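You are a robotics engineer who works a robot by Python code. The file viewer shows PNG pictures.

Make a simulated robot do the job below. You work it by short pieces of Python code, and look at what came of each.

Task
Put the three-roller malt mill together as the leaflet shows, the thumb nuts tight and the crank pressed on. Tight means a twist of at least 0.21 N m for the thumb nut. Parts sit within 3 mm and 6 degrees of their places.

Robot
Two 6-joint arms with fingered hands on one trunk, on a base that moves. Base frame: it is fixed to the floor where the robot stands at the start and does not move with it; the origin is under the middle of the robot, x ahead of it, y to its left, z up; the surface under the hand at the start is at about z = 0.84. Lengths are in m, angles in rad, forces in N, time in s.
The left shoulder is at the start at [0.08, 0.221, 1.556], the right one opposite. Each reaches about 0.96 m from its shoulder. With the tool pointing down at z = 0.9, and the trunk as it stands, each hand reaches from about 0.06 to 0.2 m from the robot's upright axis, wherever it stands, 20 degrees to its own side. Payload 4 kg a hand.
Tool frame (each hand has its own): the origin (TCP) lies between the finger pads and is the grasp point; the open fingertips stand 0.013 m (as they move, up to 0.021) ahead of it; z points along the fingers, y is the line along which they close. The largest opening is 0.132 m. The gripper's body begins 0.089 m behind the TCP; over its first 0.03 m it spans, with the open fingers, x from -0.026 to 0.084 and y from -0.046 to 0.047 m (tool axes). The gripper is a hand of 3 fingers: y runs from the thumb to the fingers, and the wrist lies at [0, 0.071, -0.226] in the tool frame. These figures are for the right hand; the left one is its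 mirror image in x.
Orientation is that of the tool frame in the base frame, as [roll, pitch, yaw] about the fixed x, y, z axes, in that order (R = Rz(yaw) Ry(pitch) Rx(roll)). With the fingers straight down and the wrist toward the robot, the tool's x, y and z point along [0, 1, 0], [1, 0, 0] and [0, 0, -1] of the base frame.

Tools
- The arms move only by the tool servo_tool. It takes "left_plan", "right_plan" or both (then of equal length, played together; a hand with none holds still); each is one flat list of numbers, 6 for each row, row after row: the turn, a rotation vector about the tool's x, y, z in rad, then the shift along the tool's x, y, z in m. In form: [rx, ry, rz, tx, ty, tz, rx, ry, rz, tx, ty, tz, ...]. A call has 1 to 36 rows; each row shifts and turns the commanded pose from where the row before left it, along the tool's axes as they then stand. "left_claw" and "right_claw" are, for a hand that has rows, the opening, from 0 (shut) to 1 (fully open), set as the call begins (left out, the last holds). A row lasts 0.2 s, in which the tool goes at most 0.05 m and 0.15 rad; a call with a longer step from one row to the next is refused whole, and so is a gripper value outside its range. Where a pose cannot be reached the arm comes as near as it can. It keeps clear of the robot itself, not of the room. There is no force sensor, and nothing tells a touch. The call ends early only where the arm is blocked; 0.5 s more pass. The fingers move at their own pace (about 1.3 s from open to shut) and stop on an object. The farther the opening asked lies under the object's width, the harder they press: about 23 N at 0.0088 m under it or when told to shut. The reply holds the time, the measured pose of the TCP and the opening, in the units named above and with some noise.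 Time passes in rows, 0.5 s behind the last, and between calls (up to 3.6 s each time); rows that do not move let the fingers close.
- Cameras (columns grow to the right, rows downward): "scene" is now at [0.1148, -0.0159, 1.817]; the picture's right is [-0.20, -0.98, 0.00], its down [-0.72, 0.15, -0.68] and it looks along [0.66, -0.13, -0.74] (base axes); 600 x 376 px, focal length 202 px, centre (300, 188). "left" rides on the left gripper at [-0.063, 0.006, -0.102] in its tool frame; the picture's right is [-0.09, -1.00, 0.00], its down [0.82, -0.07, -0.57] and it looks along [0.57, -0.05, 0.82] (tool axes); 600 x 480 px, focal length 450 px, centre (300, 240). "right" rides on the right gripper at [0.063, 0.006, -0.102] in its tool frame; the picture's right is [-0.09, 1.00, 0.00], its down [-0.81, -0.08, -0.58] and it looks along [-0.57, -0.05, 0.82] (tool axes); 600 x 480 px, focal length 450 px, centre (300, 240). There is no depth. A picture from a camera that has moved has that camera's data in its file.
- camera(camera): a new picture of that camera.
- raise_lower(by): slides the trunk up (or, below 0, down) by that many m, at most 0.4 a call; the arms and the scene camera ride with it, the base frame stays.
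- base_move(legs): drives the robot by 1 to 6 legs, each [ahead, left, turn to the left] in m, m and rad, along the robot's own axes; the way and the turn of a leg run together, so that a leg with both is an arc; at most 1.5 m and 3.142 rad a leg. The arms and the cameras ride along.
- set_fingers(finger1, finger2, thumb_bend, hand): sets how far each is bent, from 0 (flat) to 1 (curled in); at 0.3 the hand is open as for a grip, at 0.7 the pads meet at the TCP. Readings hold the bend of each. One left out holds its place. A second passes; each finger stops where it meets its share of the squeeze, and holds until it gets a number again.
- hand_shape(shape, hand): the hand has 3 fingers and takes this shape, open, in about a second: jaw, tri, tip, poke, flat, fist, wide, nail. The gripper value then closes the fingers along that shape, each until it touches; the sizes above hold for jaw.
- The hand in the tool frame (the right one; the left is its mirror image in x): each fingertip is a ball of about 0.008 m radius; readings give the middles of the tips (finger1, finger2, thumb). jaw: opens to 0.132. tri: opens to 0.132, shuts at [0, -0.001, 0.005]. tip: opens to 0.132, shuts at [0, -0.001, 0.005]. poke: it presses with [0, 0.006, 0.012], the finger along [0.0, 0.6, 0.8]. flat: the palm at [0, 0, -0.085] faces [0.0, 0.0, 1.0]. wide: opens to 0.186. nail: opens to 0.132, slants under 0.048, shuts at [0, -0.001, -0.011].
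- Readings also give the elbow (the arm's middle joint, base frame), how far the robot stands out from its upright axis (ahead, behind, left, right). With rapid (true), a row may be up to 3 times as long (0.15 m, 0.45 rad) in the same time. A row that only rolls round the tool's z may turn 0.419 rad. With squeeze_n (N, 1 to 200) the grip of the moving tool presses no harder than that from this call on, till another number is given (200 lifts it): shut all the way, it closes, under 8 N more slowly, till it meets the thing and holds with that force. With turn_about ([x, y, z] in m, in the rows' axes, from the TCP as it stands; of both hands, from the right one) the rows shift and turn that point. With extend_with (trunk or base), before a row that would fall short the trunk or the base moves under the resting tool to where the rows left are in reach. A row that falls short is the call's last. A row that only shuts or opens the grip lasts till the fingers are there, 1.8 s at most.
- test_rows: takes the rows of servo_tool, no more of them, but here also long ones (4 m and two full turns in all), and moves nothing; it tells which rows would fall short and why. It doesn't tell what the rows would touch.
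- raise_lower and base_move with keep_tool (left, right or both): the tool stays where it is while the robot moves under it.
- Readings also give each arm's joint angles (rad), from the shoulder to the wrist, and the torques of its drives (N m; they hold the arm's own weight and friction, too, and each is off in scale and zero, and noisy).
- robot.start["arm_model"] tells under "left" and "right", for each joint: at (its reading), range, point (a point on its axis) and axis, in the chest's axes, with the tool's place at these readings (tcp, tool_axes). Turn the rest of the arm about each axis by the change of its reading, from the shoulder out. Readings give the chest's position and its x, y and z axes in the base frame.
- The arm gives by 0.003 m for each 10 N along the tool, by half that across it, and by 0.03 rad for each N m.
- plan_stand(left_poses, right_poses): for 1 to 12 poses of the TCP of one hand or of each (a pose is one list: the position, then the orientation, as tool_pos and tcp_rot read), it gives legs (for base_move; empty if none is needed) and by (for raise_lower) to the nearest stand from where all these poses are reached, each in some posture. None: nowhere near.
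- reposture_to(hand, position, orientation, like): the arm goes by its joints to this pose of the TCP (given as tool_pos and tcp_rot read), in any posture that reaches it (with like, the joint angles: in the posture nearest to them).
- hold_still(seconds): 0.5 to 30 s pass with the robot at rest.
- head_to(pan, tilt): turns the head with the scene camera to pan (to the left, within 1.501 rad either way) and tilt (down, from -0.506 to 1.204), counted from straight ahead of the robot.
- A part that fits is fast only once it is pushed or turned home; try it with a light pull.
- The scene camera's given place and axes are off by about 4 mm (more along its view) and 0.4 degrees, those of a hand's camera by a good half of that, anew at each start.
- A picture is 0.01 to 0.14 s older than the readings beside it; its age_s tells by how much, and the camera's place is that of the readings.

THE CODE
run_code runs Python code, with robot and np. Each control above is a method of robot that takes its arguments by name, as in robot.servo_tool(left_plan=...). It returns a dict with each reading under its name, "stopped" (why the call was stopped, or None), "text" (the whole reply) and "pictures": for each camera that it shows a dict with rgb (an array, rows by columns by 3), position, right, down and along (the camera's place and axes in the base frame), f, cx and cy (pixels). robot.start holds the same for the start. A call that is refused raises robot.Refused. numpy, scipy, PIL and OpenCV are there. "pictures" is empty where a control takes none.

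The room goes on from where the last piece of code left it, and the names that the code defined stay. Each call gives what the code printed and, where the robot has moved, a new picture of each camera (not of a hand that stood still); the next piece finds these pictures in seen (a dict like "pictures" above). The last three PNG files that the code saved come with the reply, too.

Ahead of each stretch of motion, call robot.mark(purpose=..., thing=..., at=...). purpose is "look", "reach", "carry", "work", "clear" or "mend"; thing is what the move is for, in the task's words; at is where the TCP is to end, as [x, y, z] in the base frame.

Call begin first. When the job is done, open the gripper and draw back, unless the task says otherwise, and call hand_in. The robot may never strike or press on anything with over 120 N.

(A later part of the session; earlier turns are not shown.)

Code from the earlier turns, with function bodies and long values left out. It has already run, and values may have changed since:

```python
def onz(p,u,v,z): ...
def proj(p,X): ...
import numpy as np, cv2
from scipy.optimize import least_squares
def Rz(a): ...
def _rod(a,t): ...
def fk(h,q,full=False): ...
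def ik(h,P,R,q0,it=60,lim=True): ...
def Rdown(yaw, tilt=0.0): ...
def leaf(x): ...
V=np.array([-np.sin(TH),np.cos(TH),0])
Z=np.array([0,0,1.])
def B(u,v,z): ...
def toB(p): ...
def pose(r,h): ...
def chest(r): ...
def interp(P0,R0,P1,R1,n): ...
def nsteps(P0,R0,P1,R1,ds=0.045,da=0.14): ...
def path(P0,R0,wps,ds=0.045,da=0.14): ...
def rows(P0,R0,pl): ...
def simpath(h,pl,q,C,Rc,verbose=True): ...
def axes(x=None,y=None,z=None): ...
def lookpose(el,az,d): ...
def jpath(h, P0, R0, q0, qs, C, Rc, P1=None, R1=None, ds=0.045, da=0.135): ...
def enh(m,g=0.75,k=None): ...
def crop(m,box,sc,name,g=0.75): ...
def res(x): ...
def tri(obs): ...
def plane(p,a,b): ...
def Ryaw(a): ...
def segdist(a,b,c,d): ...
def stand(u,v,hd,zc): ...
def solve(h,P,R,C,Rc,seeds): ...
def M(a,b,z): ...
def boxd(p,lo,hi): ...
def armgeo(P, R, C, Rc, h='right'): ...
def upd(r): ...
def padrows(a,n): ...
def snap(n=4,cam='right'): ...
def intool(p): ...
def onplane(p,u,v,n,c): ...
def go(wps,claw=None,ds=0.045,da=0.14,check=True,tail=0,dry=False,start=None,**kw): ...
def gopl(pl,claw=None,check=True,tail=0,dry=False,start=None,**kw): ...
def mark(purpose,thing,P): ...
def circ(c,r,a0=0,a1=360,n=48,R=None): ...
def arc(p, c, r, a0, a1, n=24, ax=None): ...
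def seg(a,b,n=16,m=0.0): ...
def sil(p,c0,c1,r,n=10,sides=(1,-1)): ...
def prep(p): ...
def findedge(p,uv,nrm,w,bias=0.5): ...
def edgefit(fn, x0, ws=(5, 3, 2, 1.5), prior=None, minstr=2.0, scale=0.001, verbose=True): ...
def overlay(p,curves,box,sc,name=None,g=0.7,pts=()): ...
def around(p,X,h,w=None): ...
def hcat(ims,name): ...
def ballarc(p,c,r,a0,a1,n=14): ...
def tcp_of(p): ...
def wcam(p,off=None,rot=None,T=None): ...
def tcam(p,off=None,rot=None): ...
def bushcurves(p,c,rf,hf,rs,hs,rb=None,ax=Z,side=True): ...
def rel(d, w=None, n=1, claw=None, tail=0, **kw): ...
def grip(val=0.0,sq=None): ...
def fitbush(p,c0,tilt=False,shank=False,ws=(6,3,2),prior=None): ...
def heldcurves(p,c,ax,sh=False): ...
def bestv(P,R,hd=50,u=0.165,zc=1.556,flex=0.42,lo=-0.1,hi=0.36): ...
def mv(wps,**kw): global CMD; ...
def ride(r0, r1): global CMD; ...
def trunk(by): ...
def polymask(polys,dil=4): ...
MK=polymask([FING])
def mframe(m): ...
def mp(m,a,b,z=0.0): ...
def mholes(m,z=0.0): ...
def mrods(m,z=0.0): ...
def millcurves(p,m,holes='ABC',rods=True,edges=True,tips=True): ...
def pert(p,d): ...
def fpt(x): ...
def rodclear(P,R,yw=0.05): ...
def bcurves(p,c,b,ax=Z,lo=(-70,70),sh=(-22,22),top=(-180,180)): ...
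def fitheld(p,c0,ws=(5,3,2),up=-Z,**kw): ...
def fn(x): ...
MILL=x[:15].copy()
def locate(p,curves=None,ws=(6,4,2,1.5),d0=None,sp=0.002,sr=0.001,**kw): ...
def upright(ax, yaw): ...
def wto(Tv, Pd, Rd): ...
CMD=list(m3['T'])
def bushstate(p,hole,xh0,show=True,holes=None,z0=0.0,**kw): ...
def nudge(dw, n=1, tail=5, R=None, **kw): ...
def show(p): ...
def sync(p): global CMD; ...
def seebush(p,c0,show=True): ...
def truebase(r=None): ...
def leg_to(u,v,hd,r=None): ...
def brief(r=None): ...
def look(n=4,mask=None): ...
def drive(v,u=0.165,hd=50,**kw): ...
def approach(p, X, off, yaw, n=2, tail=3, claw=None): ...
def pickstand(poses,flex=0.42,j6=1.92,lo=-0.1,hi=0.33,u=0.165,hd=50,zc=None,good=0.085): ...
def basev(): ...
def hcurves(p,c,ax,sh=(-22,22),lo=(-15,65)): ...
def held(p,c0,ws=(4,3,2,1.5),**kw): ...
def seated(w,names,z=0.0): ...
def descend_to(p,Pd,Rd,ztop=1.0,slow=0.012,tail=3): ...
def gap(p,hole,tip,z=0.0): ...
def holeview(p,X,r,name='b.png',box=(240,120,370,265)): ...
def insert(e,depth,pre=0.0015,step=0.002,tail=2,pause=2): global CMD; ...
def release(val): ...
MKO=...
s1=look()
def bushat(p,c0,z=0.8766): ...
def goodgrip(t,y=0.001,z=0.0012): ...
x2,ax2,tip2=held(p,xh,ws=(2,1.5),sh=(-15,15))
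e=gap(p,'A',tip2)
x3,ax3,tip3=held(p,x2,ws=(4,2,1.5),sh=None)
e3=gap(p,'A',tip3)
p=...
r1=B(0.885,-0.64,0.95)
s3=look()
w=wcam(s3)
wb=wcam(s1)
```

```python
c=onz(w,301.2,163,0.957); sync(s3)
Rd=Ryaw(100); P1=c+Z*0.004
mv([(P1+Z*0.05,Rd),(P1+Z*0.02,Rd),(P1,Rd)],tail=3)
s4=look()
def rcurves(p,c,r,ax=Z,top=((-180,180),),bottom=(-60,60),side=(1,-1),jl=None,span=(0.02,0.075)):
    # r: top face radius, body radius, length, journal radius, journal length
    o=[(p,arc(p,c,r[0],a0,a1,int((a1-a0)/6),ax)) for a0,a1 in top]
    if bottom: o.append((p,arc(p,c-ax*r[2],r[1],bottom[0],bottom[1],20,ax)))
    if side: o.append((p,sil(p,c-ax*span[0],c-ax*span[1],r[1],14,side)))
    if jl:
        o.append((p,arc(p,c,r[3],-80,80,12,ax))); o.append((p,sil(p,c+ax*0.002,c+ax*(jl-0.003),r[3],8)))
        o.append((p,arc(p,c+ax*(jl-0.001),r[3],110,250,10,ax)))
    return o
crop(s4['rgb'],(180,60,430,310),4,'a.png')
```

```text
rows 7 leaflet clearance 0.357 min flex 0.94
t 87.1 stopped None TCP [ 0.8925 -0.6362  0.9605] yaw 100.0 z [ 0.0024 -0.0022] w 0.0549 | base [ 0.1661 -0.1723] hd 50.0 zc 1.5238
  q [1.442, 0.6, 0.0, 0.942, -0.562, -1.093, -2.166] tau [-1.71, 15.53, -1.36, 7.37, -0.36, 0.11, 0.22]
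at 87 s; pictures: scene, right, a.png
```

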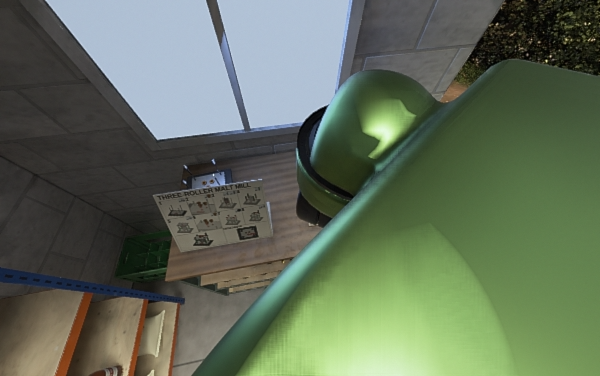

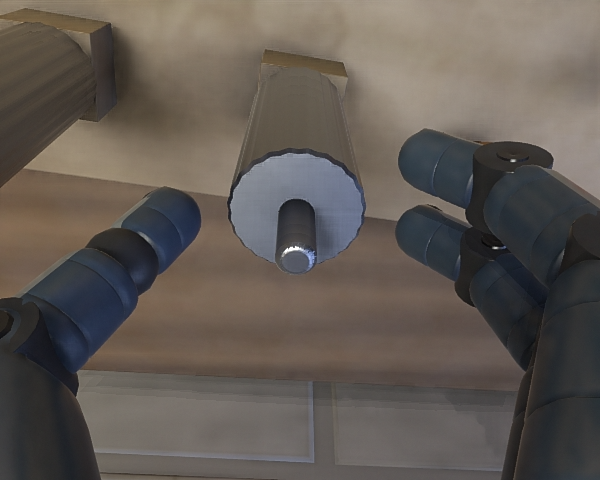

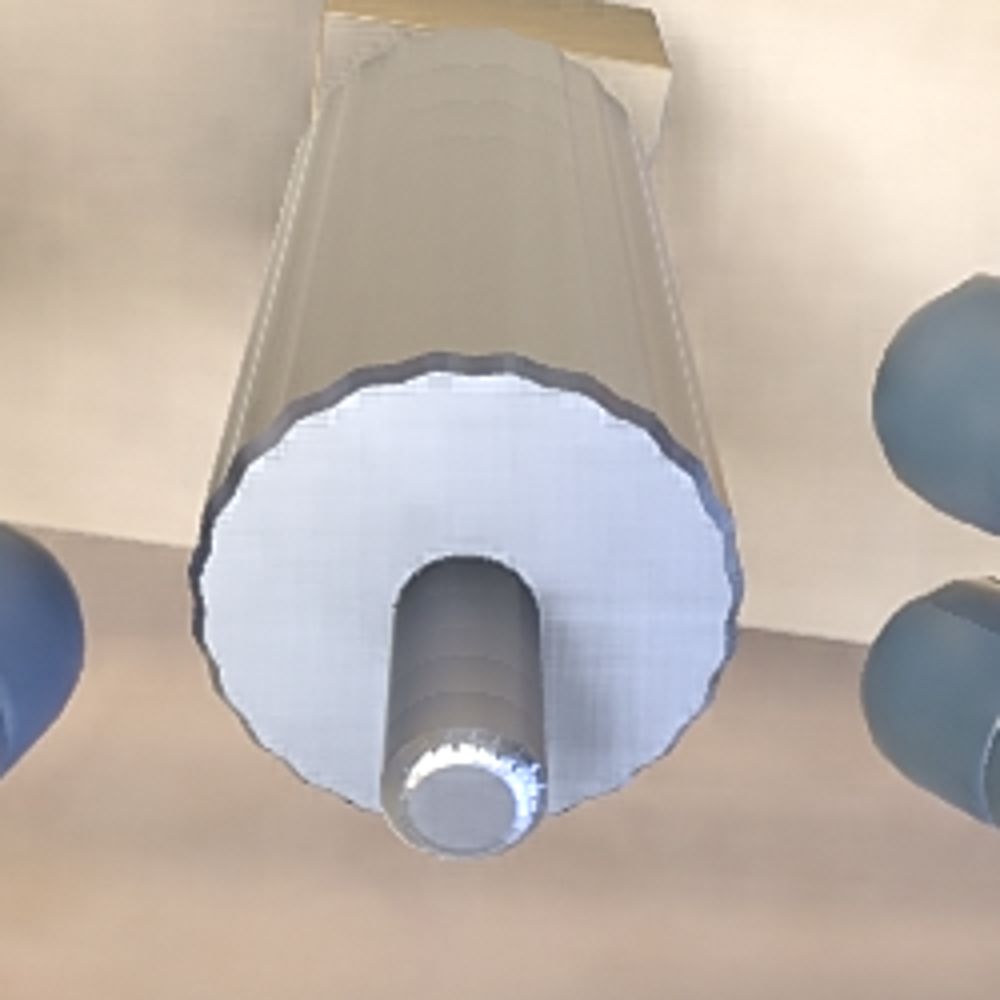

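```python
pics=[s3,s4]
def fn(x):
    o=[]
    for k,p in enumerate(pics):
        w=pert(p,x[11+6*k:17+6*k])
        o+=rcurves(w,x[5:8],x[:4],top=((-150,150),),jl=x[4],bottom=(-65,65))
        if k==0: o+=rcurves(w,np.r_[x[8:10],x[7]],x[:4],top=((-130,130),),jl=x[10],bottom=(-65,65))
    return o
c2=onz(wcam(s3),81.5,130,0.957)
x0=np.r_[0.018,0.0186,0.081,0.005,0.02,c,c2[:2],0.05,np.zeros(12)]
def fpt(x):
    a,b=pert(s3,x[11:17]),pert(s4,x[17:23]); C1=x[5:8]; C2=np.r_[x[8:10],x[7]]
    return np.r_[proj(a,C1)-[301.2,163],proj(b,C1)-[297.2,209.5],proj(a,C1+Z*x[4])-[302,185.5],proj(b,C1+Z*x[4])-[296,261.5],proj(a,C2)-[81.5,130.5],proj(a,C2+Z*x[10])-[24.5,187],x[11:]/0.0005*0.5,(x[:4]-x0[:4])*1e3]
sol=least_squares(fpt,x0,x_scale=1e-3); print(sol.x[:11],sol.fun[:12])
x=edgefit(fn,sol.x,ws=(4,3,2,1.5),prior=lambda x:x[11:]/0.0005*0.5,minstr=1.0)
RM=x[:4].copy(); print(x[:5],toB(x[5:8]),toB(np.r_[x[8:10],x[7]]),x[10],x[11:]); XR=x.copy()
overlay(pert(s4,x[17:23]),fn(x),(180,40,430,290),4,'a.png'); overlay(pert(s3,x[11:17]),fn(x),(0,20,360,215),4,'b.png')
```

```text
[ 0.018   0.0186  0.081   0.005   0.0237  0.718  -0.8279  0.9557  0.687  -0.9254  0.0536] [ 0.2661 -0.4273 -0.1929  0.202  -0.3157  0.2865  0.2034 -0.1153  0.8463  0.9022 -0.6665 -0.7105]
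edgefit n 401 med|r| 0.20 p90 0.55 sd(mm) [0.16 0.16 0.74 0.05 0.22 0.89 0.39 1.32 0.74 0.98 0.44 0.61 0.37 0.51 0.36 0.31 0.5  0.61 0.37 0.51 0.29 0.45 0.5 ]
[0.018  0.0189 0.0796 0.0049 0.0206] [ 0.8916 -0.6364  0.9596] [ 0.8838 -0.7368  0.9596] 0.052289759864028666 [-0.0004 -0.0001 -0.0001  0.0002  0.0004 -0.      0.0004  0.0001  0.0001  0.0007 -0.0003  0.    ]
at 87 s; pictures: a.png, b.png
```

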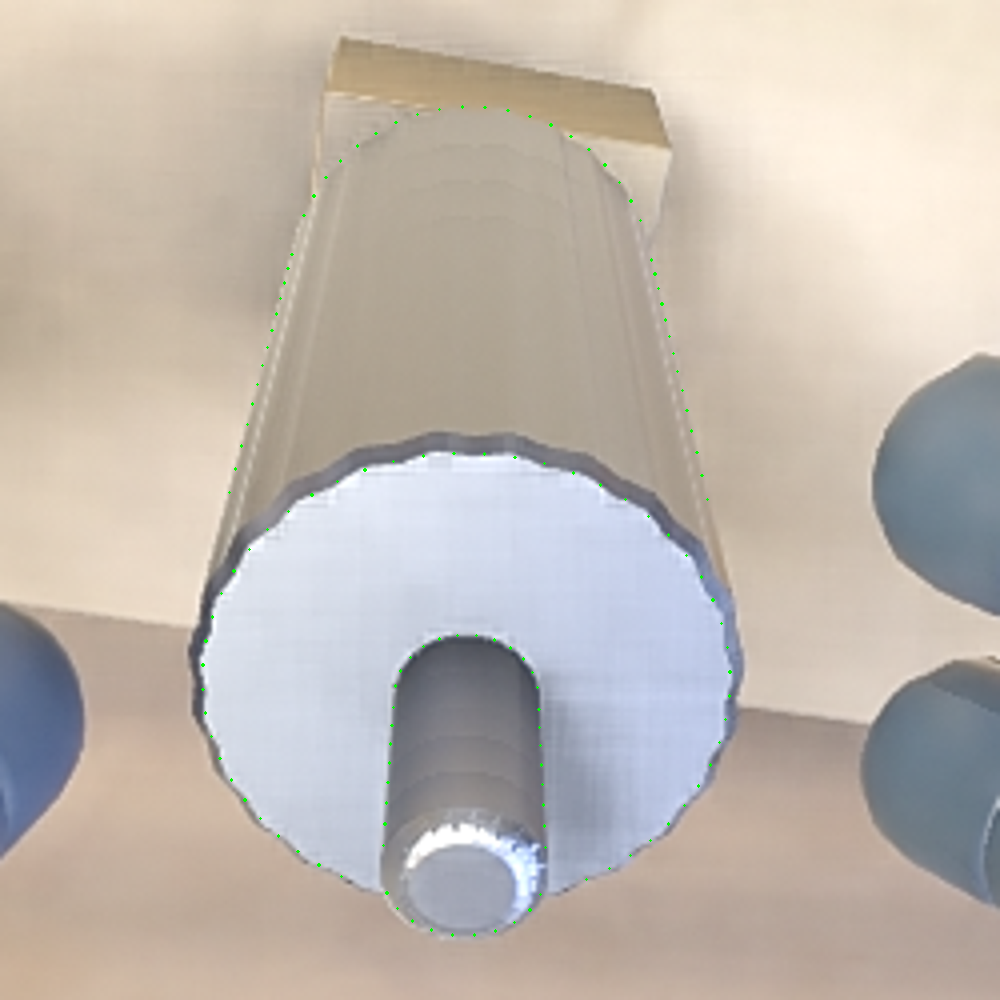

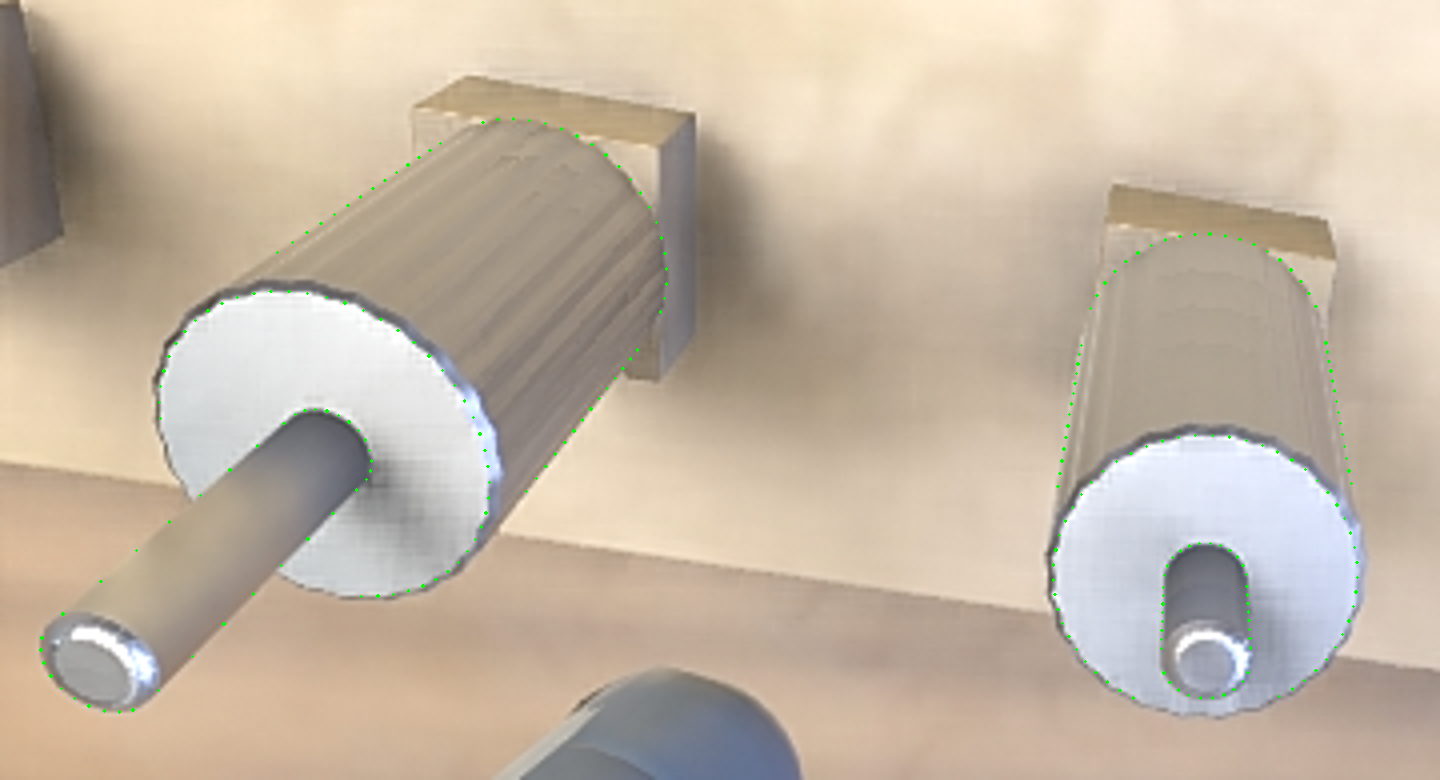

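```python
def rcurves(p,c,r,ax=Z,top=((-150,150),),bottom=(-60,60),side=(1,-1),jl=None,span=(0.02,0.075)):
    o=[(p,arc(p,c,r[0],a0,a1,max(3,int((a1-a0)/5)),ax)) for a0,a1 in top]
    if bottom: o.append((p,arc(p,c-ax*r[2],r[1],bottom[0],bottom[1],24,ax)))
    if side: o.append((p,sil(p,c-ax*span[0],c-ax*span[1],r[1],14,side)))
    if jl:
        o.append((p,arc(p,c,r[3],-80,80,12,ax))); o.append((p,sil(p,c+ax*0.002,c+ax*(jl-0.003),r[3],10)))
        o.append((p,arc(p,c+ax*(jl-0.001),r[3],110,250,10,ax)))
    return o
JL=XR[4]
def heldroller(p,c0,jl=JL,ws=(6,4,2,1.5),**kw):
    q=tcam(p); q.pop('mask',None)
    kw.setdefault('top',((-38,70),(110,155),(-100,-80))); kw.setdefault('span',(0.03,0.075))
    def axf(x):
        ax=-Z+np.array([x[3],x[4],0])*10; return ax/np.linalg.norm(ax)
    fn=lambda x:rcurves(q,x[:3],RM,axf(x),jl=jl,**kw)
    x=edgefit(fn,np.r_[c0,0,0][:5],ws=ws,minstr=1.0); bot=x[:3]-axf(x)*0.08
    print('roller top mm',x[:3]*1000,'tilt deg',np.degrees(x[3:]*10),'bottom',bot*1000); p['hcv']=fn(x); return x,axf(x),bot
xr,ax,bot=heldroller(s4,s4['T'][1].T@(XR[5:8]-s4['T'][0]))
mv([(CMD[0]+CMD[1]@(xr[:3]-np.array([0,0.001,-0.003])),CMD[1])],tail=2)
grip(0.0,200)
p=look(); xr,ax,bot=heldroller(p,[0,0.001,-0.003],ws=(10,6,3,2,1.5))
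overlay(tcam(p),p['hcv'],(170,40,440,310),4,'a.png')
```

```text
edgefit n 128 med|r| 0.22 p90 0.61 sd(mm) [0.09 0.03 0.17 0.12 0.08]
roller top mm [ 1.4828 -1.046   0.6469] tilt deg [-0.0891 -0.0599] bottom [ 1.6072 -0.9623 80.6468]
rows 3 leaflet clearance 0.360 min flex 0.93
t 88.5 stopped None TCP [ 0.8926 -0.6371  0.9567] yaw 100.0 z [ 0.0024 -0.0022] w 0.0549 | base [ 0.1662 -0.1724] hd 50.0 zc 1.5238
  q [1.445, 0.604, 0.0, 0.925, -0.565, -1.079, -2.161] tau [-2.06, 15.59, -1.33, 7.01, -0.27, 0.04, 0.16]
t 90.6 stopped None TCP [ 0.892  -0.6377  0.9548] yaw 100.1 z [-0.0011  0.0004] w 0.0306 | base [ 0.1649 -0.1724] hd 50.0 zc 1.524
  q [1.447, 0.604, 0.0, 0.923, -0.562, -1.079, -2.162] tau [-1.73, 17.65, -1.08, 8.42, -0.5, 0.17, 0.17]
  tips [[0.0116, 0.0221, 0.005], [-0.0118, 0.0243, 0.0052], [0.0003, -0.0221, 0.0023]] [0.61, 0.6, 0.61]
edgefit n 128 med|r| 0.31 p90 1.08 sd(mm) [0.1  0.03 0.17 0.12 0.09]
roller top mm [-0.4334  2.1944 -4.1226] tilt deg [-0.2339  1.0689] bottom [-0.1068  0.7022 75.8628]
at 91 s; pictures: scene, right, a.png
```

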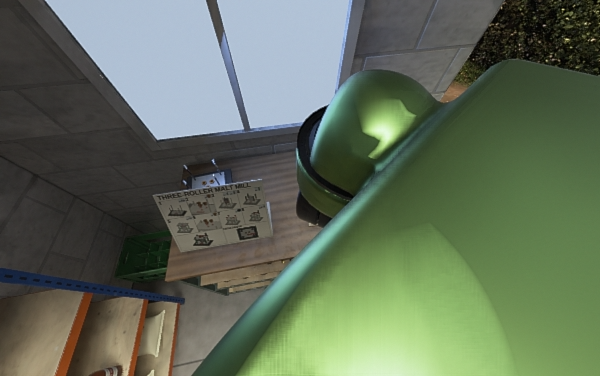

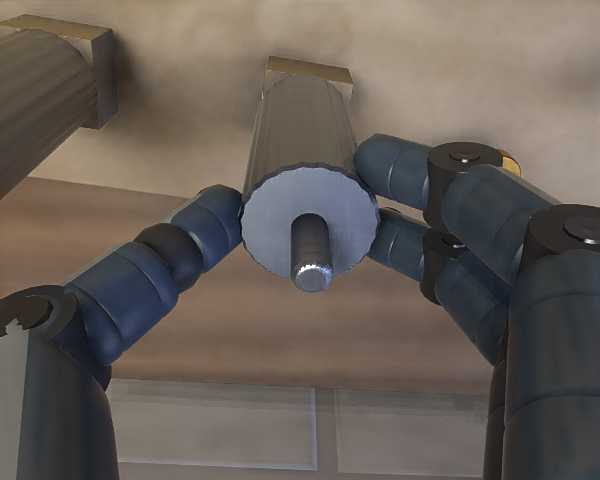

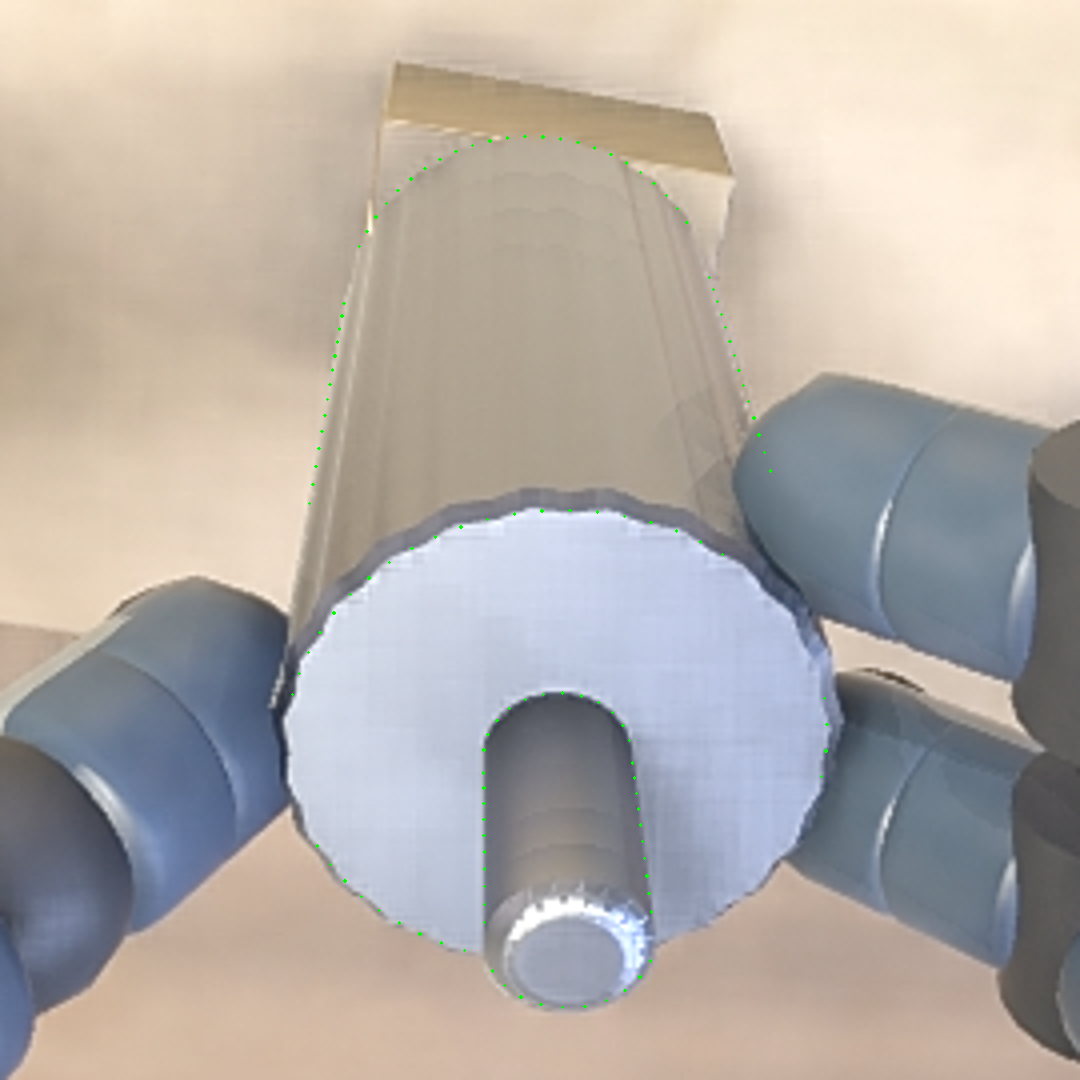

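```python
def fingclear(P,R,w=0.045,top=0.999,rr=0.004,pts=None):
    # clearance of fingers and palm from vertical rods up to height top; w = opening
    d=[]
    for r_ in (pts if pts is not None else mrods(MILL).values()):
        for z in np.arange(top,P[2]-0.014,-0.005):
            p=R.T@(np.r_[r_[:2],z]-P); zz=-p[2]
            yo=np.interp(zz,[-0.013,-0.005,0.02,0.047,0.09],[w/2+0.008,w/2+0.016,0.04+w*0.25,0.046+w*0.25,0.05])
            d.append(min(boxd(p[:2],(-.025,0),(.025,yo)),boxd(p[:2],(-.014,-yo),(.014,0)))-rr)
            if zz>0.087: d.append(min(boxd(p[:2],(-.028,-.05),(.028,.05)),boxd(p[:2],(0.0,-.018),(.086,.03)))-rr)
    return min(d) if d else 1.0
for k,H in mholes(MILL).items(): print(k,' '.join(f'{a}:{fingclear(H+Z*0.084,Ryaw(a))*1000:.0f}' for a in range(80,181,10)))
H=mholes(MILL,0.0082)['C']
for yaw in (95,100):
    v0=pickstand([(H+Z*0.076,Ryaw(yaw)),(H+Z*0.13,Ryaw(yaw)),(np.r_[H[:2],1.12],Ryaw(120))],flex=0.5)
```

```text
A 80:12 90:7 100:10 110:12 120:13 130:10 140:7 150:13 160:22 170:30 180:37
B 80:-3 90:4 100:12 110:16 120:11 130:14 140:16 150:16 160:14 170:11 180:16
C 80:27 90:23 100:15 110:5 120:-0 130:1 140:1 150:1 160:10 170:19 180:24
stand [0.085 0.514 0.131 1.776]
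stand [0.07  0.504 0.131 1.779]
at 91 s; pictures: none, as the robot has not moved
```

```python
v0=0.09; mark('carry','first short roller',H+Z*0.076)
P,R=CMD; hb=toB(H)
mv([(P+Z*0.03,R,0.01),(P+Z*0.06+V*0.01,R,0.03),(B(0.90,-0.53,1.09),Ryaw(104)),(B(0.92,-0.35,1.12),Ryaw(112)),(B(hb[0],hb[1]-(v0-basev()),1.12),Ryaw(120))])
pa=look(); xr,ax,bot=heldroller(pa,xr)
p=drive(v0)
ROLL=[(262,60),(345,60),(385,230),(330,300),(280,300),(235,230)]
FING2=[(0,285),(80,282),(130,232),(160,210),(208,182),(245,185),(355,150),(375,130),(500,138),(505,168),(560,198),(600,205),(600,480),(478,480),(478,365),(420,305),(365,262),(245,250),(200,275),(115,365),(112,480),(0,480)]
MKR=polymask([ROLL,FING2]); p['mask']=MKR
xr,ax,bot=heldroller(p,xr); locate(p,holes='')
overlay(pert(p,p['d']),p['cv'],(0,0,600,400),2,'a.png'); overlay(tcam(p),p['hcv'],(170,40,440,310),4,'b.png')
```

```text
rows 20 leaflet clearance 0.177 min flex 0.96
t 96.0 stopped None TCP [ 0.9365 -0.058   1.1191] yaw 120.1 z [0.0009 0.0024] w 0.03 | base [ 0.168  -0.1692] hd 50.0 zc 1.5223
  q [0.417, 0.606, 0.0, 1.403, -0.73, -1.857, -1.908] tau [-1.84, 18.17, -0.99, 8.26, -0.81, 0.2, 0.23]
edgefit n 128 med|r| 0.26 p90 0.76 sd(mm) [0.1  0.02 0.15 0.11 0.08]
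roller top mm [-0.6869  1.8516 -3.6541] tilt deg [-0.7596  0.6736] bottom [ 0.3734  0.9112 76.3334]
t 98.7 stopped None TCP [0.9276 0.2037 1.1186] yaw 120.3 z [-0.0015  0.0045] w 0.03 | base [0.16   0.0879] hd 50.3 zc 1.5221
  q [0.417, 0.606, 0.0, 1.403, -0.73, -1.857, -1.908] tau [-2.24, 19.42, -1.54, 8.58, -0.82, 0.21, 0.24]
edgefit n 128 med|r| 0.30 p90 0.82 sd(mm) [0.11 0.03 0.17 0.12 0.08]
roller top mm [-0.3305  1.8908 -4.4398] tilt deg [-0.6216  0.7656] bottom [ 0.5373  0.8219 75.5484]
edgefit n 141 med|r| 0.07 p90 0.49 sd(mm) [0.16 0.17 0.14 0.24 0.27 0.21]
locate d(mm,bench) [ 0.0912 -0.3117  0.3638] rot [ 0.0009  0.0003 -0.0014]
at 99 s; pictures: scene, right, left, a.png, b.png
```

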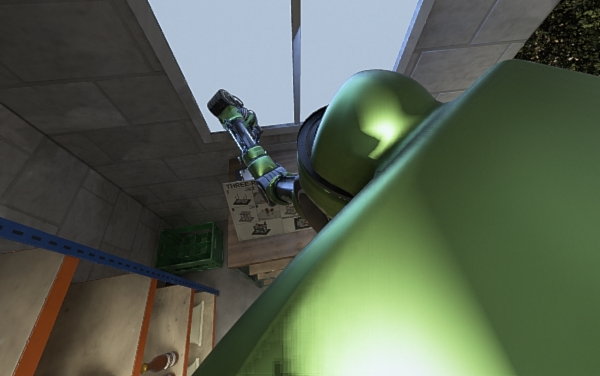

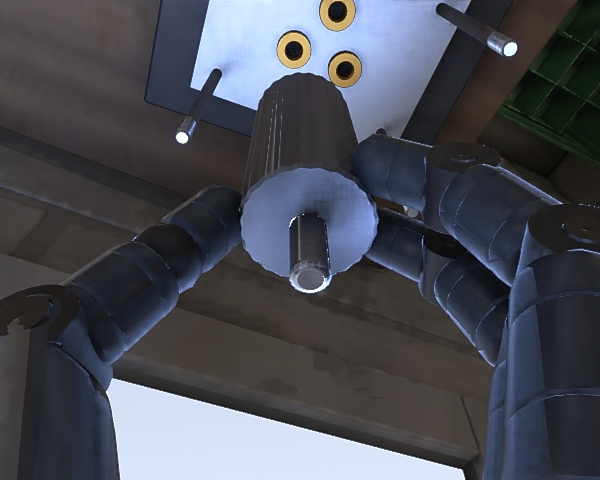

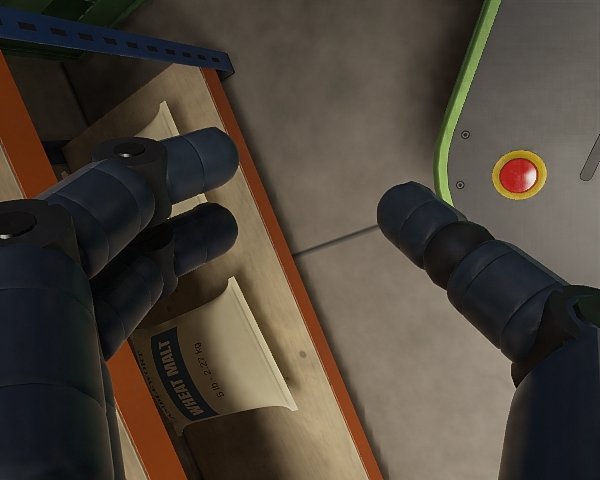

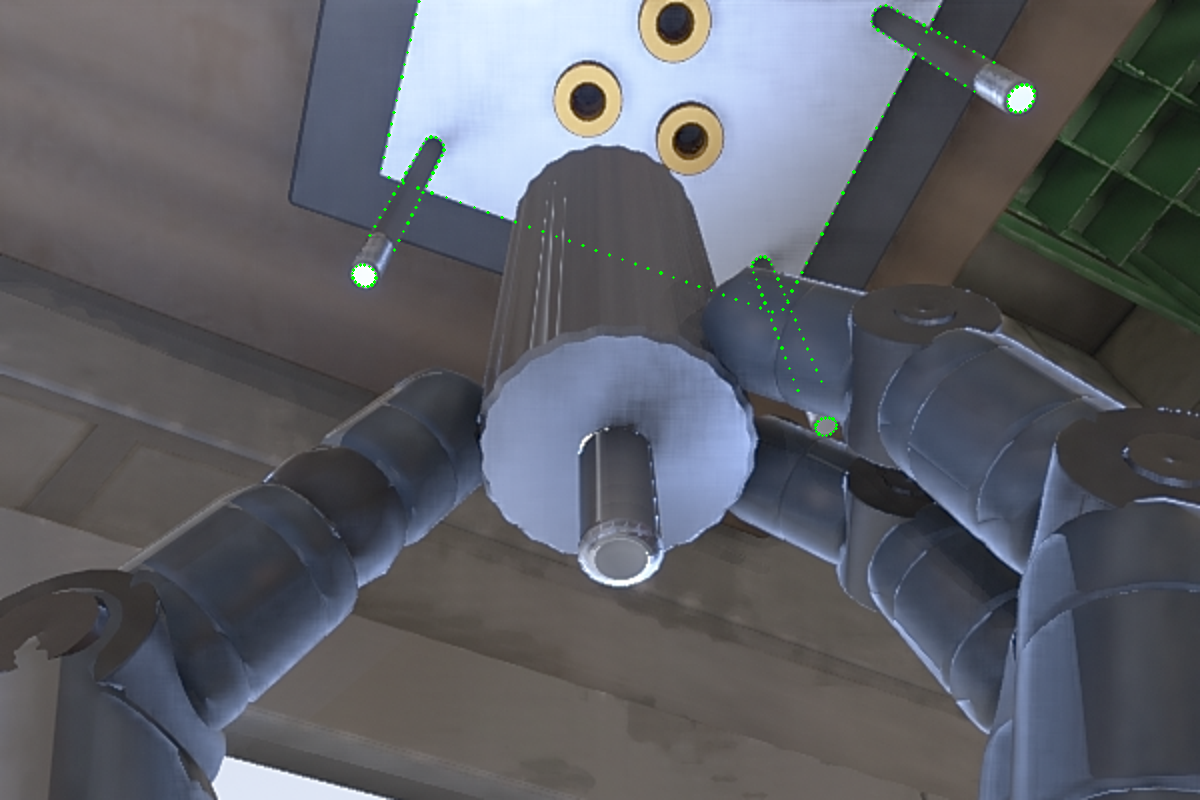

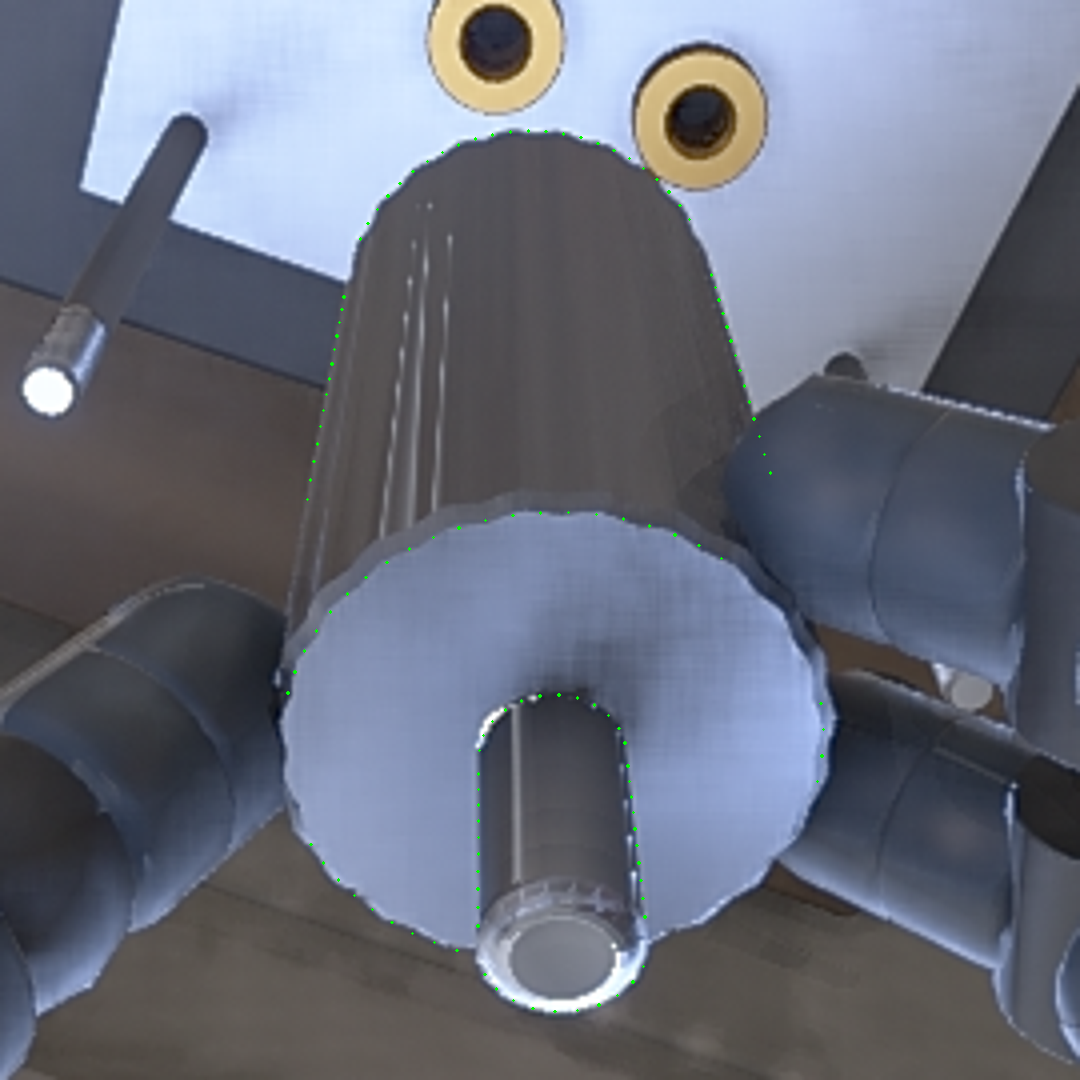

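```python
FZ=0.0083
def jend(bot,ax,l=0.02): return bot-ax*l
Rd=upright(ax,95); Pd=mholes(MILL,FZ+0.027)['C']-Rd@bot
P1,R1=wto(p['Tv'],Pd,Rd)
mv([(np.r_[P1[:2],1.04],R1),(P1+Z*0.02,R1),(P1,R1,0.01)],tail=3)
p=look(mask=MKR); xr,ax,bot=heldroller(p,xr,ws=(3,2,1.5)); locate(p,lambda w:millcurves(w,MILL,holes='')+seated(w,'AB')); show(p)
e=gap(p,'C',jend(bot,ax),FZ); print('axis',toB(p['Tv'][1]@ax))
overlay(pert(p,p['d']),p['cv'],(0,0,600,400),2,'a.png'); holeview(p,mholes(MILL,FZ)['C'],0.0125,box=(220,20,400,160))
```

```text
rows 10 leaflet clearance 0.136 min flex 0.89
t 100.9 stopped None TCP [0.9356 0.2013 0.9844] yaw 95.1 z [0.0061 0.0102] w 0.0301 | base [0.1605 0.0896] hd 50.3 zc 1.5232
  q [0.435, 0.668, 0.0, 0.899, -0.658, -1.782, -1.286] tau [-2.22, 19.17, -1.01, 8.81, -0.92, -0.57, 0.25]
edgefit n 128 med|r| 0.23 p90 0.62 sd(mm) [0.09 0.02 0.16 0.12 0.07]
roller top mm [-0.66    1.4636 -3.5985] tilt deg [-0.5928  0.2363] bottom [ 0.1676  1.1336 76.3965]
edgefit n 112 med|r| 0.18 p90 0.88 sd(mm) [0.05 0.06 0.06 0.17 0.31 0.31]
locate d(mm,bench) [-0.2916 -0.0187  0.0363] rot [ 0.0013  0.0045 -0.0009]
cmd [0.9351 0.2022 0.9852] read [0.9354 0.2019 0.9851] seen [0.9352 0.2019 0.9851] cmd-seen mm [-0.0773  0.2657  0.0668]
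hole - end, bench mm [ 0.4565 -0.3358 -5.7241]
axis [ 0.0084 -0.0066  0.9999]
at 101 s; pictures: scene, right, a.png, b.png
```

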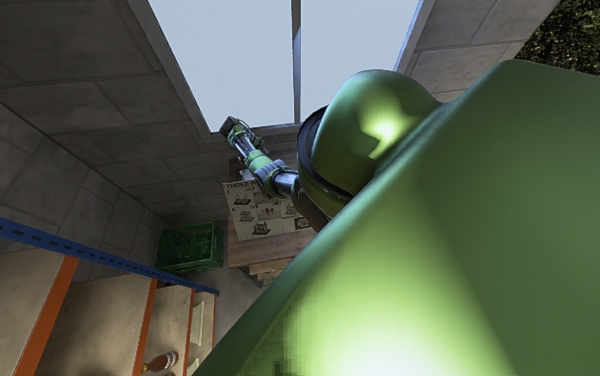

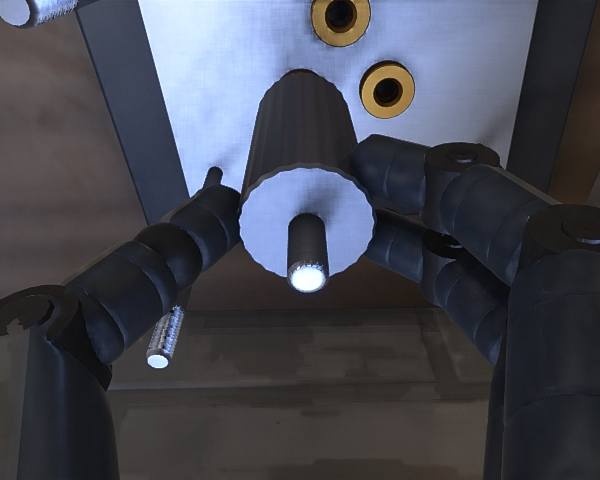

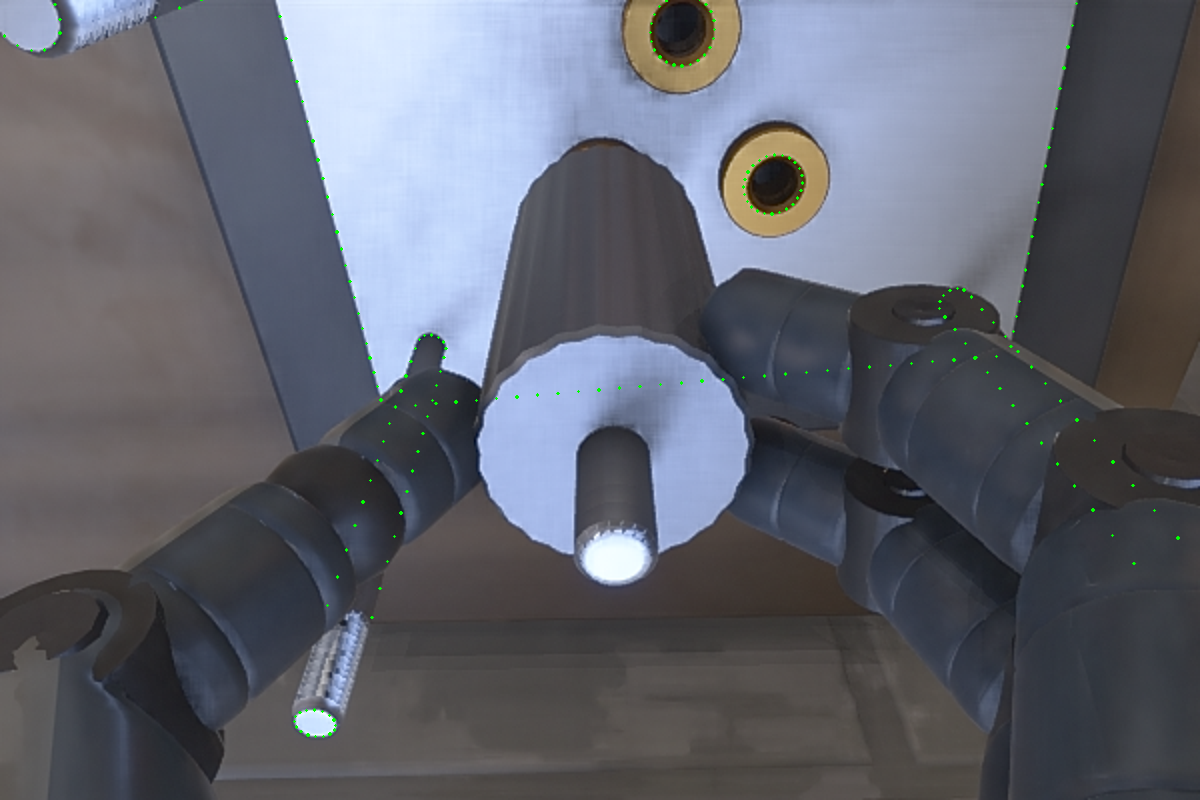

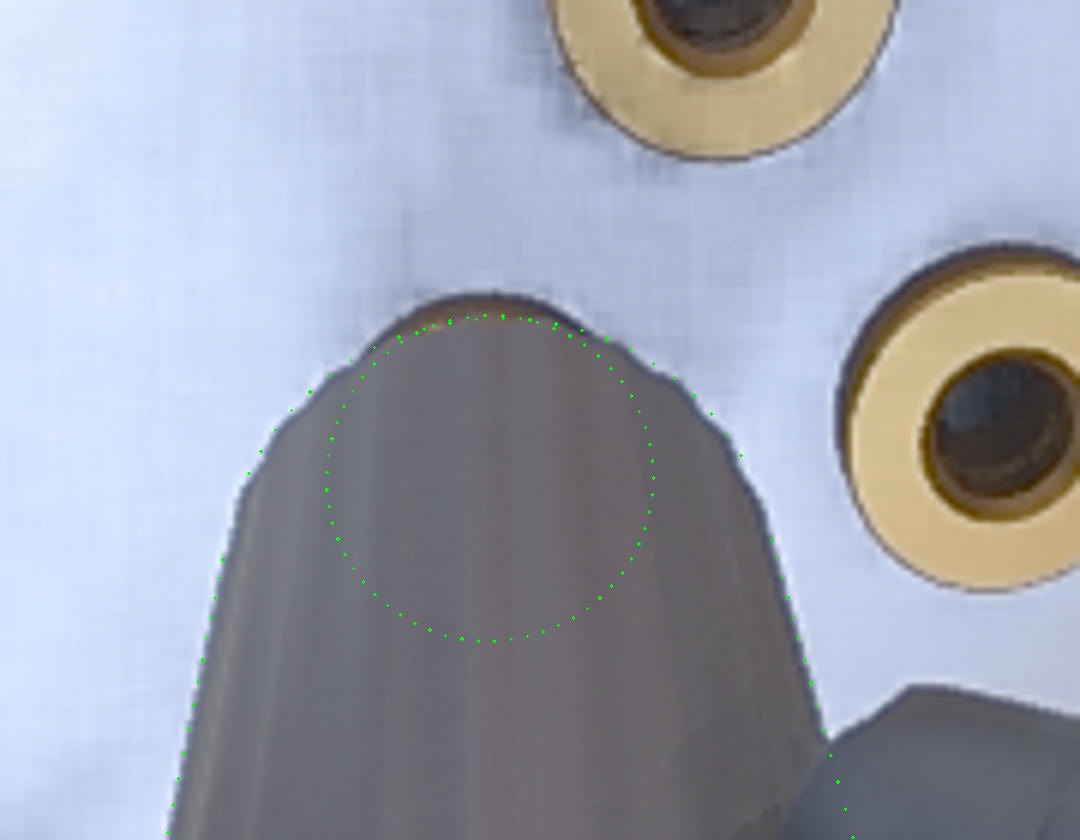

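```python
insert(e,0.008,pre=0.004,step=0.004,pause=0,tail=2)
p=look(mask=MKR); xr2,ax2,bot2=heldroller(p,xr,ws=(5,3,2,1.5)); locate(p,lambda w:millcurves(w,MILL,holes='')+seated(w,'AB')); show(p)
e2=gap(p,'C',bot2,FZ)
if e2[2]>-0.014 and np.linalg.norm(bot2-bot)<0.002:
    insert(np.array([0,0,e2[2]]),0.0012,pre=0.006,step=0.003,pause=0,tail=2)
    p=look(mask=MKR); xr3,ax3,bot3=heldroller(p,xr2,ws=(5,3,2,1.5)); locate(p,lambda w:millcurves(w,MILL,holes='')+seated(w,'AB')); show(p)
    e3=gap(p,'C',bot3,FZ)
```

```text
t 102.3 stopped None TCP [0.9355 0.2019 0.9713] yaw 95.1 z [0.0061 0.0102] w 0.0301 | base [0.1605 0.0897] hd 50.3 zc 1.5232
  q [0.436, 0.682, 0.0, 0.836, -0.651, -1.742, -1.257] tau [-1.59, 19.01, -1.48, 8.86, -0.92, -0.49, 0.22]
edgefit n 128 med|r| 0.24 p90 0.57 sd(mm) [0.1  0.03 0.17 0.11 0.07]
roller top mm [-0.7206  1.4544 -3.469 ] tilt deg [-0.4934  0.2602] bottom [-0.0318  1.0911 76.5272]
edgefit n 103 med|r| 0.20 p90 1.09 sd(mm) [0.07 0.08 0.05 0.23 0.43 0.36]
locate d(mm,bench) [0.5522 0.1397 0.6553] rot [ 0.0019  0.0049 -0.0006]
cmd [0.9355 0.2018 0.9715] read [0.9357 0.2014 0.9709] seen [0.9363 0.2015 0.9715] cmd-seen mm [-0.7679  0.352  -0.0557]
hole - end, bench mm [ -1.0064   0.2272 -11.9911]
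t 103.6 stopped None TCP [0.9357 0.2021 0.9596] yaw 95.1 z [0.0061 0.0102] w 0.0301 | base [0.1605 0.0897] hd 50.3 zc 1.5232
  q [0.435, 0.693, 0.0, 0.778, -0.648, -1.707, -1.227] tau [-2.34, 19.37, -1.22, 8.47, -0.84, -0.59, 0.26]
edgefit n 128 med|r| 0.24 p90 0.57 sd(mm) [0.09 0.02 0.16 0.11 0.07]
roller top mm [-0.7458  1.4521 -3.3919] tilt deg [-0.5071  0.2714] bottom [-0.0379  1.0731 76.604 ]
edgefit n 111 med|r| 0.19 p90 1.09 sd(mm) [0.05 0.06 0.04 0.2  0.37 0.34]
locate d(mm,bench) [ 0.7367 -0.4882 -0.2529] rot [ 0.0018  0.0052 -0.0001]
cmd [0.9355 0.2018 0.9583] read [0.9352 0.2027 0.9593] seen [0.936  0.2023 0.959 ] cmd-seen mm [-0.4438 -0.4004 -0.7246]
hole - end, bench mm [-0.6533 -0.5186  0.6079]
at 104 s; pictures: scene, right
```

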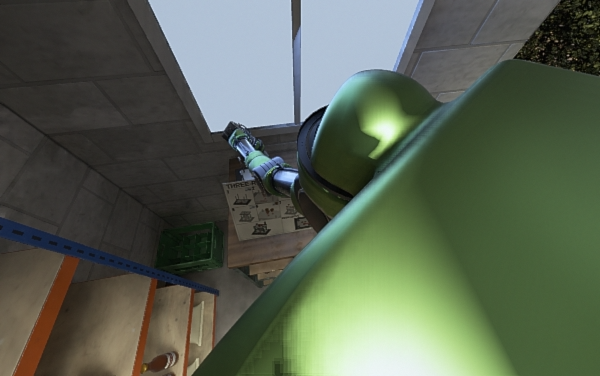

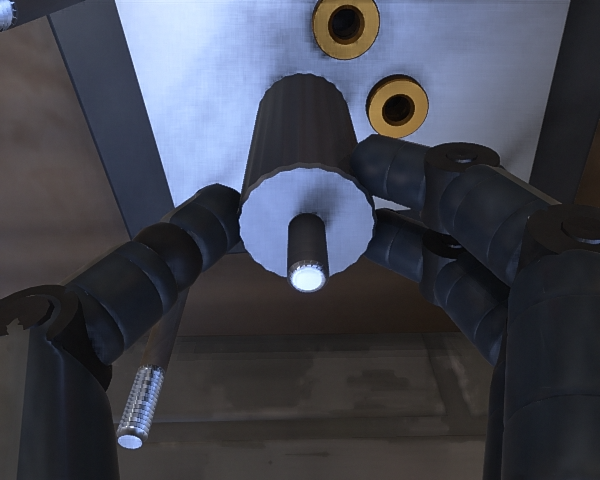

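```python
mark('clear','first short roller',CMD[0]+Z*0.08); release(0.345)
MKRO=polymask([ROLL,[(0,285),(70,282),(110,232),(140,205),(180,180),(220,190),(220,240),(115,365),(112,480),(0,480)],[(375,150),(395,128),(530,138),(600,195),(600,480),(490,480),(490,365),(375,255)]])
def rollerstate(p,k,jl=JL,**kw):
    Pv,Rv=p['Tv']; c0=Rv.T@(mholes(MILL,FZ+0.08)[k]-Pv); a=Rv.T@Z
    x,ax,bot=heldroller(p,np.r_[c0,a[:2]/10],jl=jl,**kw)
    print('top rel. place mm',toB(Pv+Rv@x[:3]-mholes(MILL,FZ+0.08)[k])*1000,'axis deg',np.degrees(toB(Rv@ax)[:2]))
p=look(mask=MKRO); locate(p,lambda w:millcurves(w,MILL,holes='')+seated(w,'AB')); rollerstate(p,'C',top=((-150,150),))
```

```text
t 104.7 stopped None TCP [0.9356 0.2026 0.9599] yaw 95.1 z [0.0079 0.0123] w 0.0443 | base [0.158  0.0886] hd 50.3 zc 1.5237
  q [0.435, 0.698, 0.0, 0.77, -0.646, -1.702, -1.223] tau [-1.82, 16.18, -0.97, 6.91, -0.4, -0.42, 0.23]
edgefit n 99 med|r| 0.20 p90 1.11 sd(mm) [0.06 0.06 0.05 0.23 0.43 0.4 ]
locate d(mm,bench) [ 0.7489 -0.4556 -0.1914] rot [ 0.0002  0.0061 -0.0011]
edgefit n 154 med|r| 0.25 p90 0.62 sd(mm) [0.08 0.02 0.13 0.1  0.07]
roller top mm [-0.4677  1.4859 -2.8145] tilt deg [-0.3409  0.7215] bottom [ 0.0083  0.4785 77.1778]
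top rel. place mm [ 0.928   0.5503 -0.8389] axis deg [0.2233 0.0742]
at 105 s; pictures: scene, right
```

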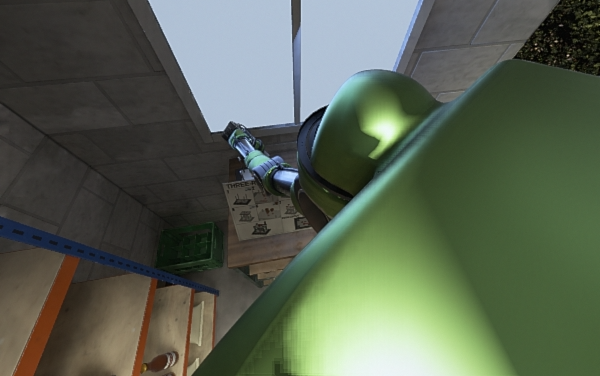

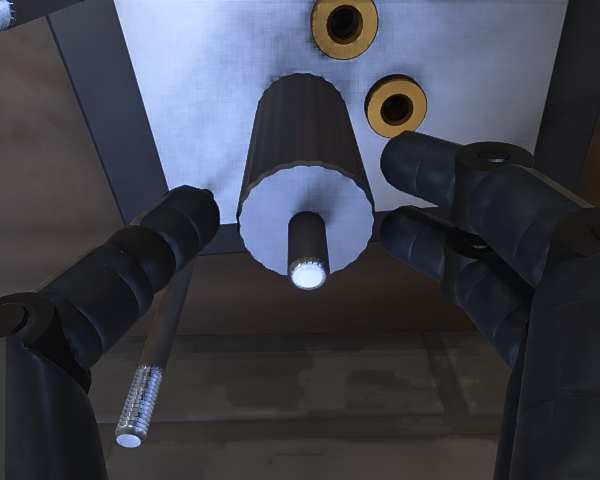

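```python
pR1=p
mv([(CMD[0]+Z*0.03,CMD[1],0.03),(np.r_[CMD[0][:2],1.045],Ryaw(104))])
r3=B(0.876,-0.837,0.9596)
mark('reach','second short roller',r3)
drive(-0.37)
mv([(B(0.91,-0.55,1.06),Ryaw(102)),(B(0.876,-0.81,1.05),Ryaw(100)),(r3+Z*0.06,Ryaw(100))],claw=0.42,tail=3)
p=look()
def rollerat(p,c0,jl=JL,z=0.9596,ws=(12,8,4,2,1.5),show=True):
    w=wcam(p); fn=lambda x:rcurves(w,np.r_[x,z],RM,jl=jl,top=((-140,140),))
    x=edgefit(fn,c0[:2],ws=ws,minstr=1.0); c=np.r_[x,z]; print('roller',toB(c),'in tool',p['T'][1].T@(c-p['T'][0])*1000)
    if show: overlay(w,fn(x),(150,20,450,300),3,'a.png')
    return c
c=rollerat(p,r3); print(toB(CMD[0]-p['T'][0])*1000)
```

```text
rows 3 leaflet clearance 0.140 min flex 0.88
t 105.9 stopped None TCP [0.9352 0.2028 1.0466] yaw 104.0 z [ 0.0055 -0.0013] w 0.0444 | base [0.1578 0.0885] hd 50.3 zc 1.5237
  q [0.424, 0.641, 0.0, 1.126, -0.716, -1.848, -1.534] tau [-1.99, 16.41, -0.99, 6.8, -0.48, -0.31, 0.18]
t 109.5 stopped None TCP [ 0.9444 -0.2488  1.0478] yaw 104.5 z [ 0.0055 -0.0013] w 0.0444 | base [ 0.1684 -0.37  ] hd 50.8 zc 1.5228
  q [0.424, 0.641, 0.0, 1.124, -0.716, -1.848, -1.532] tau [-1.94, 15.59, -1.56, 7.15, -0.45, -0.29, 0.12]
rows 17 leaflet clearance 0.249 min flex 1.21
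t 113.7 stopped None TCP [ 0.8748 -0.8362  1.0173] yaw 100.0 z [-0.0014  0.0024] w 0.0548 | base [ 0.1665 -0.3724] hd 50.8 zc 1.5229
  q [1.478, 0.545, 0.0, 1.201, -0.506, -1.258, -2.302] tau [-2.13, 15.01, -1.42, 6.72, -0.37, 0.21, 0.25]
edgefit n 150 med|r| 0.27 p90 0.59 sd(mm) [0.04 0.03]
roller [ 0.8766 -0.8353  0.9596] in tool [-2.0288 -0.0555 56.8483]
[ 1.3631 -1.3544  3.1493]
at 114 s; pictures: scene, right, left, a.png
```

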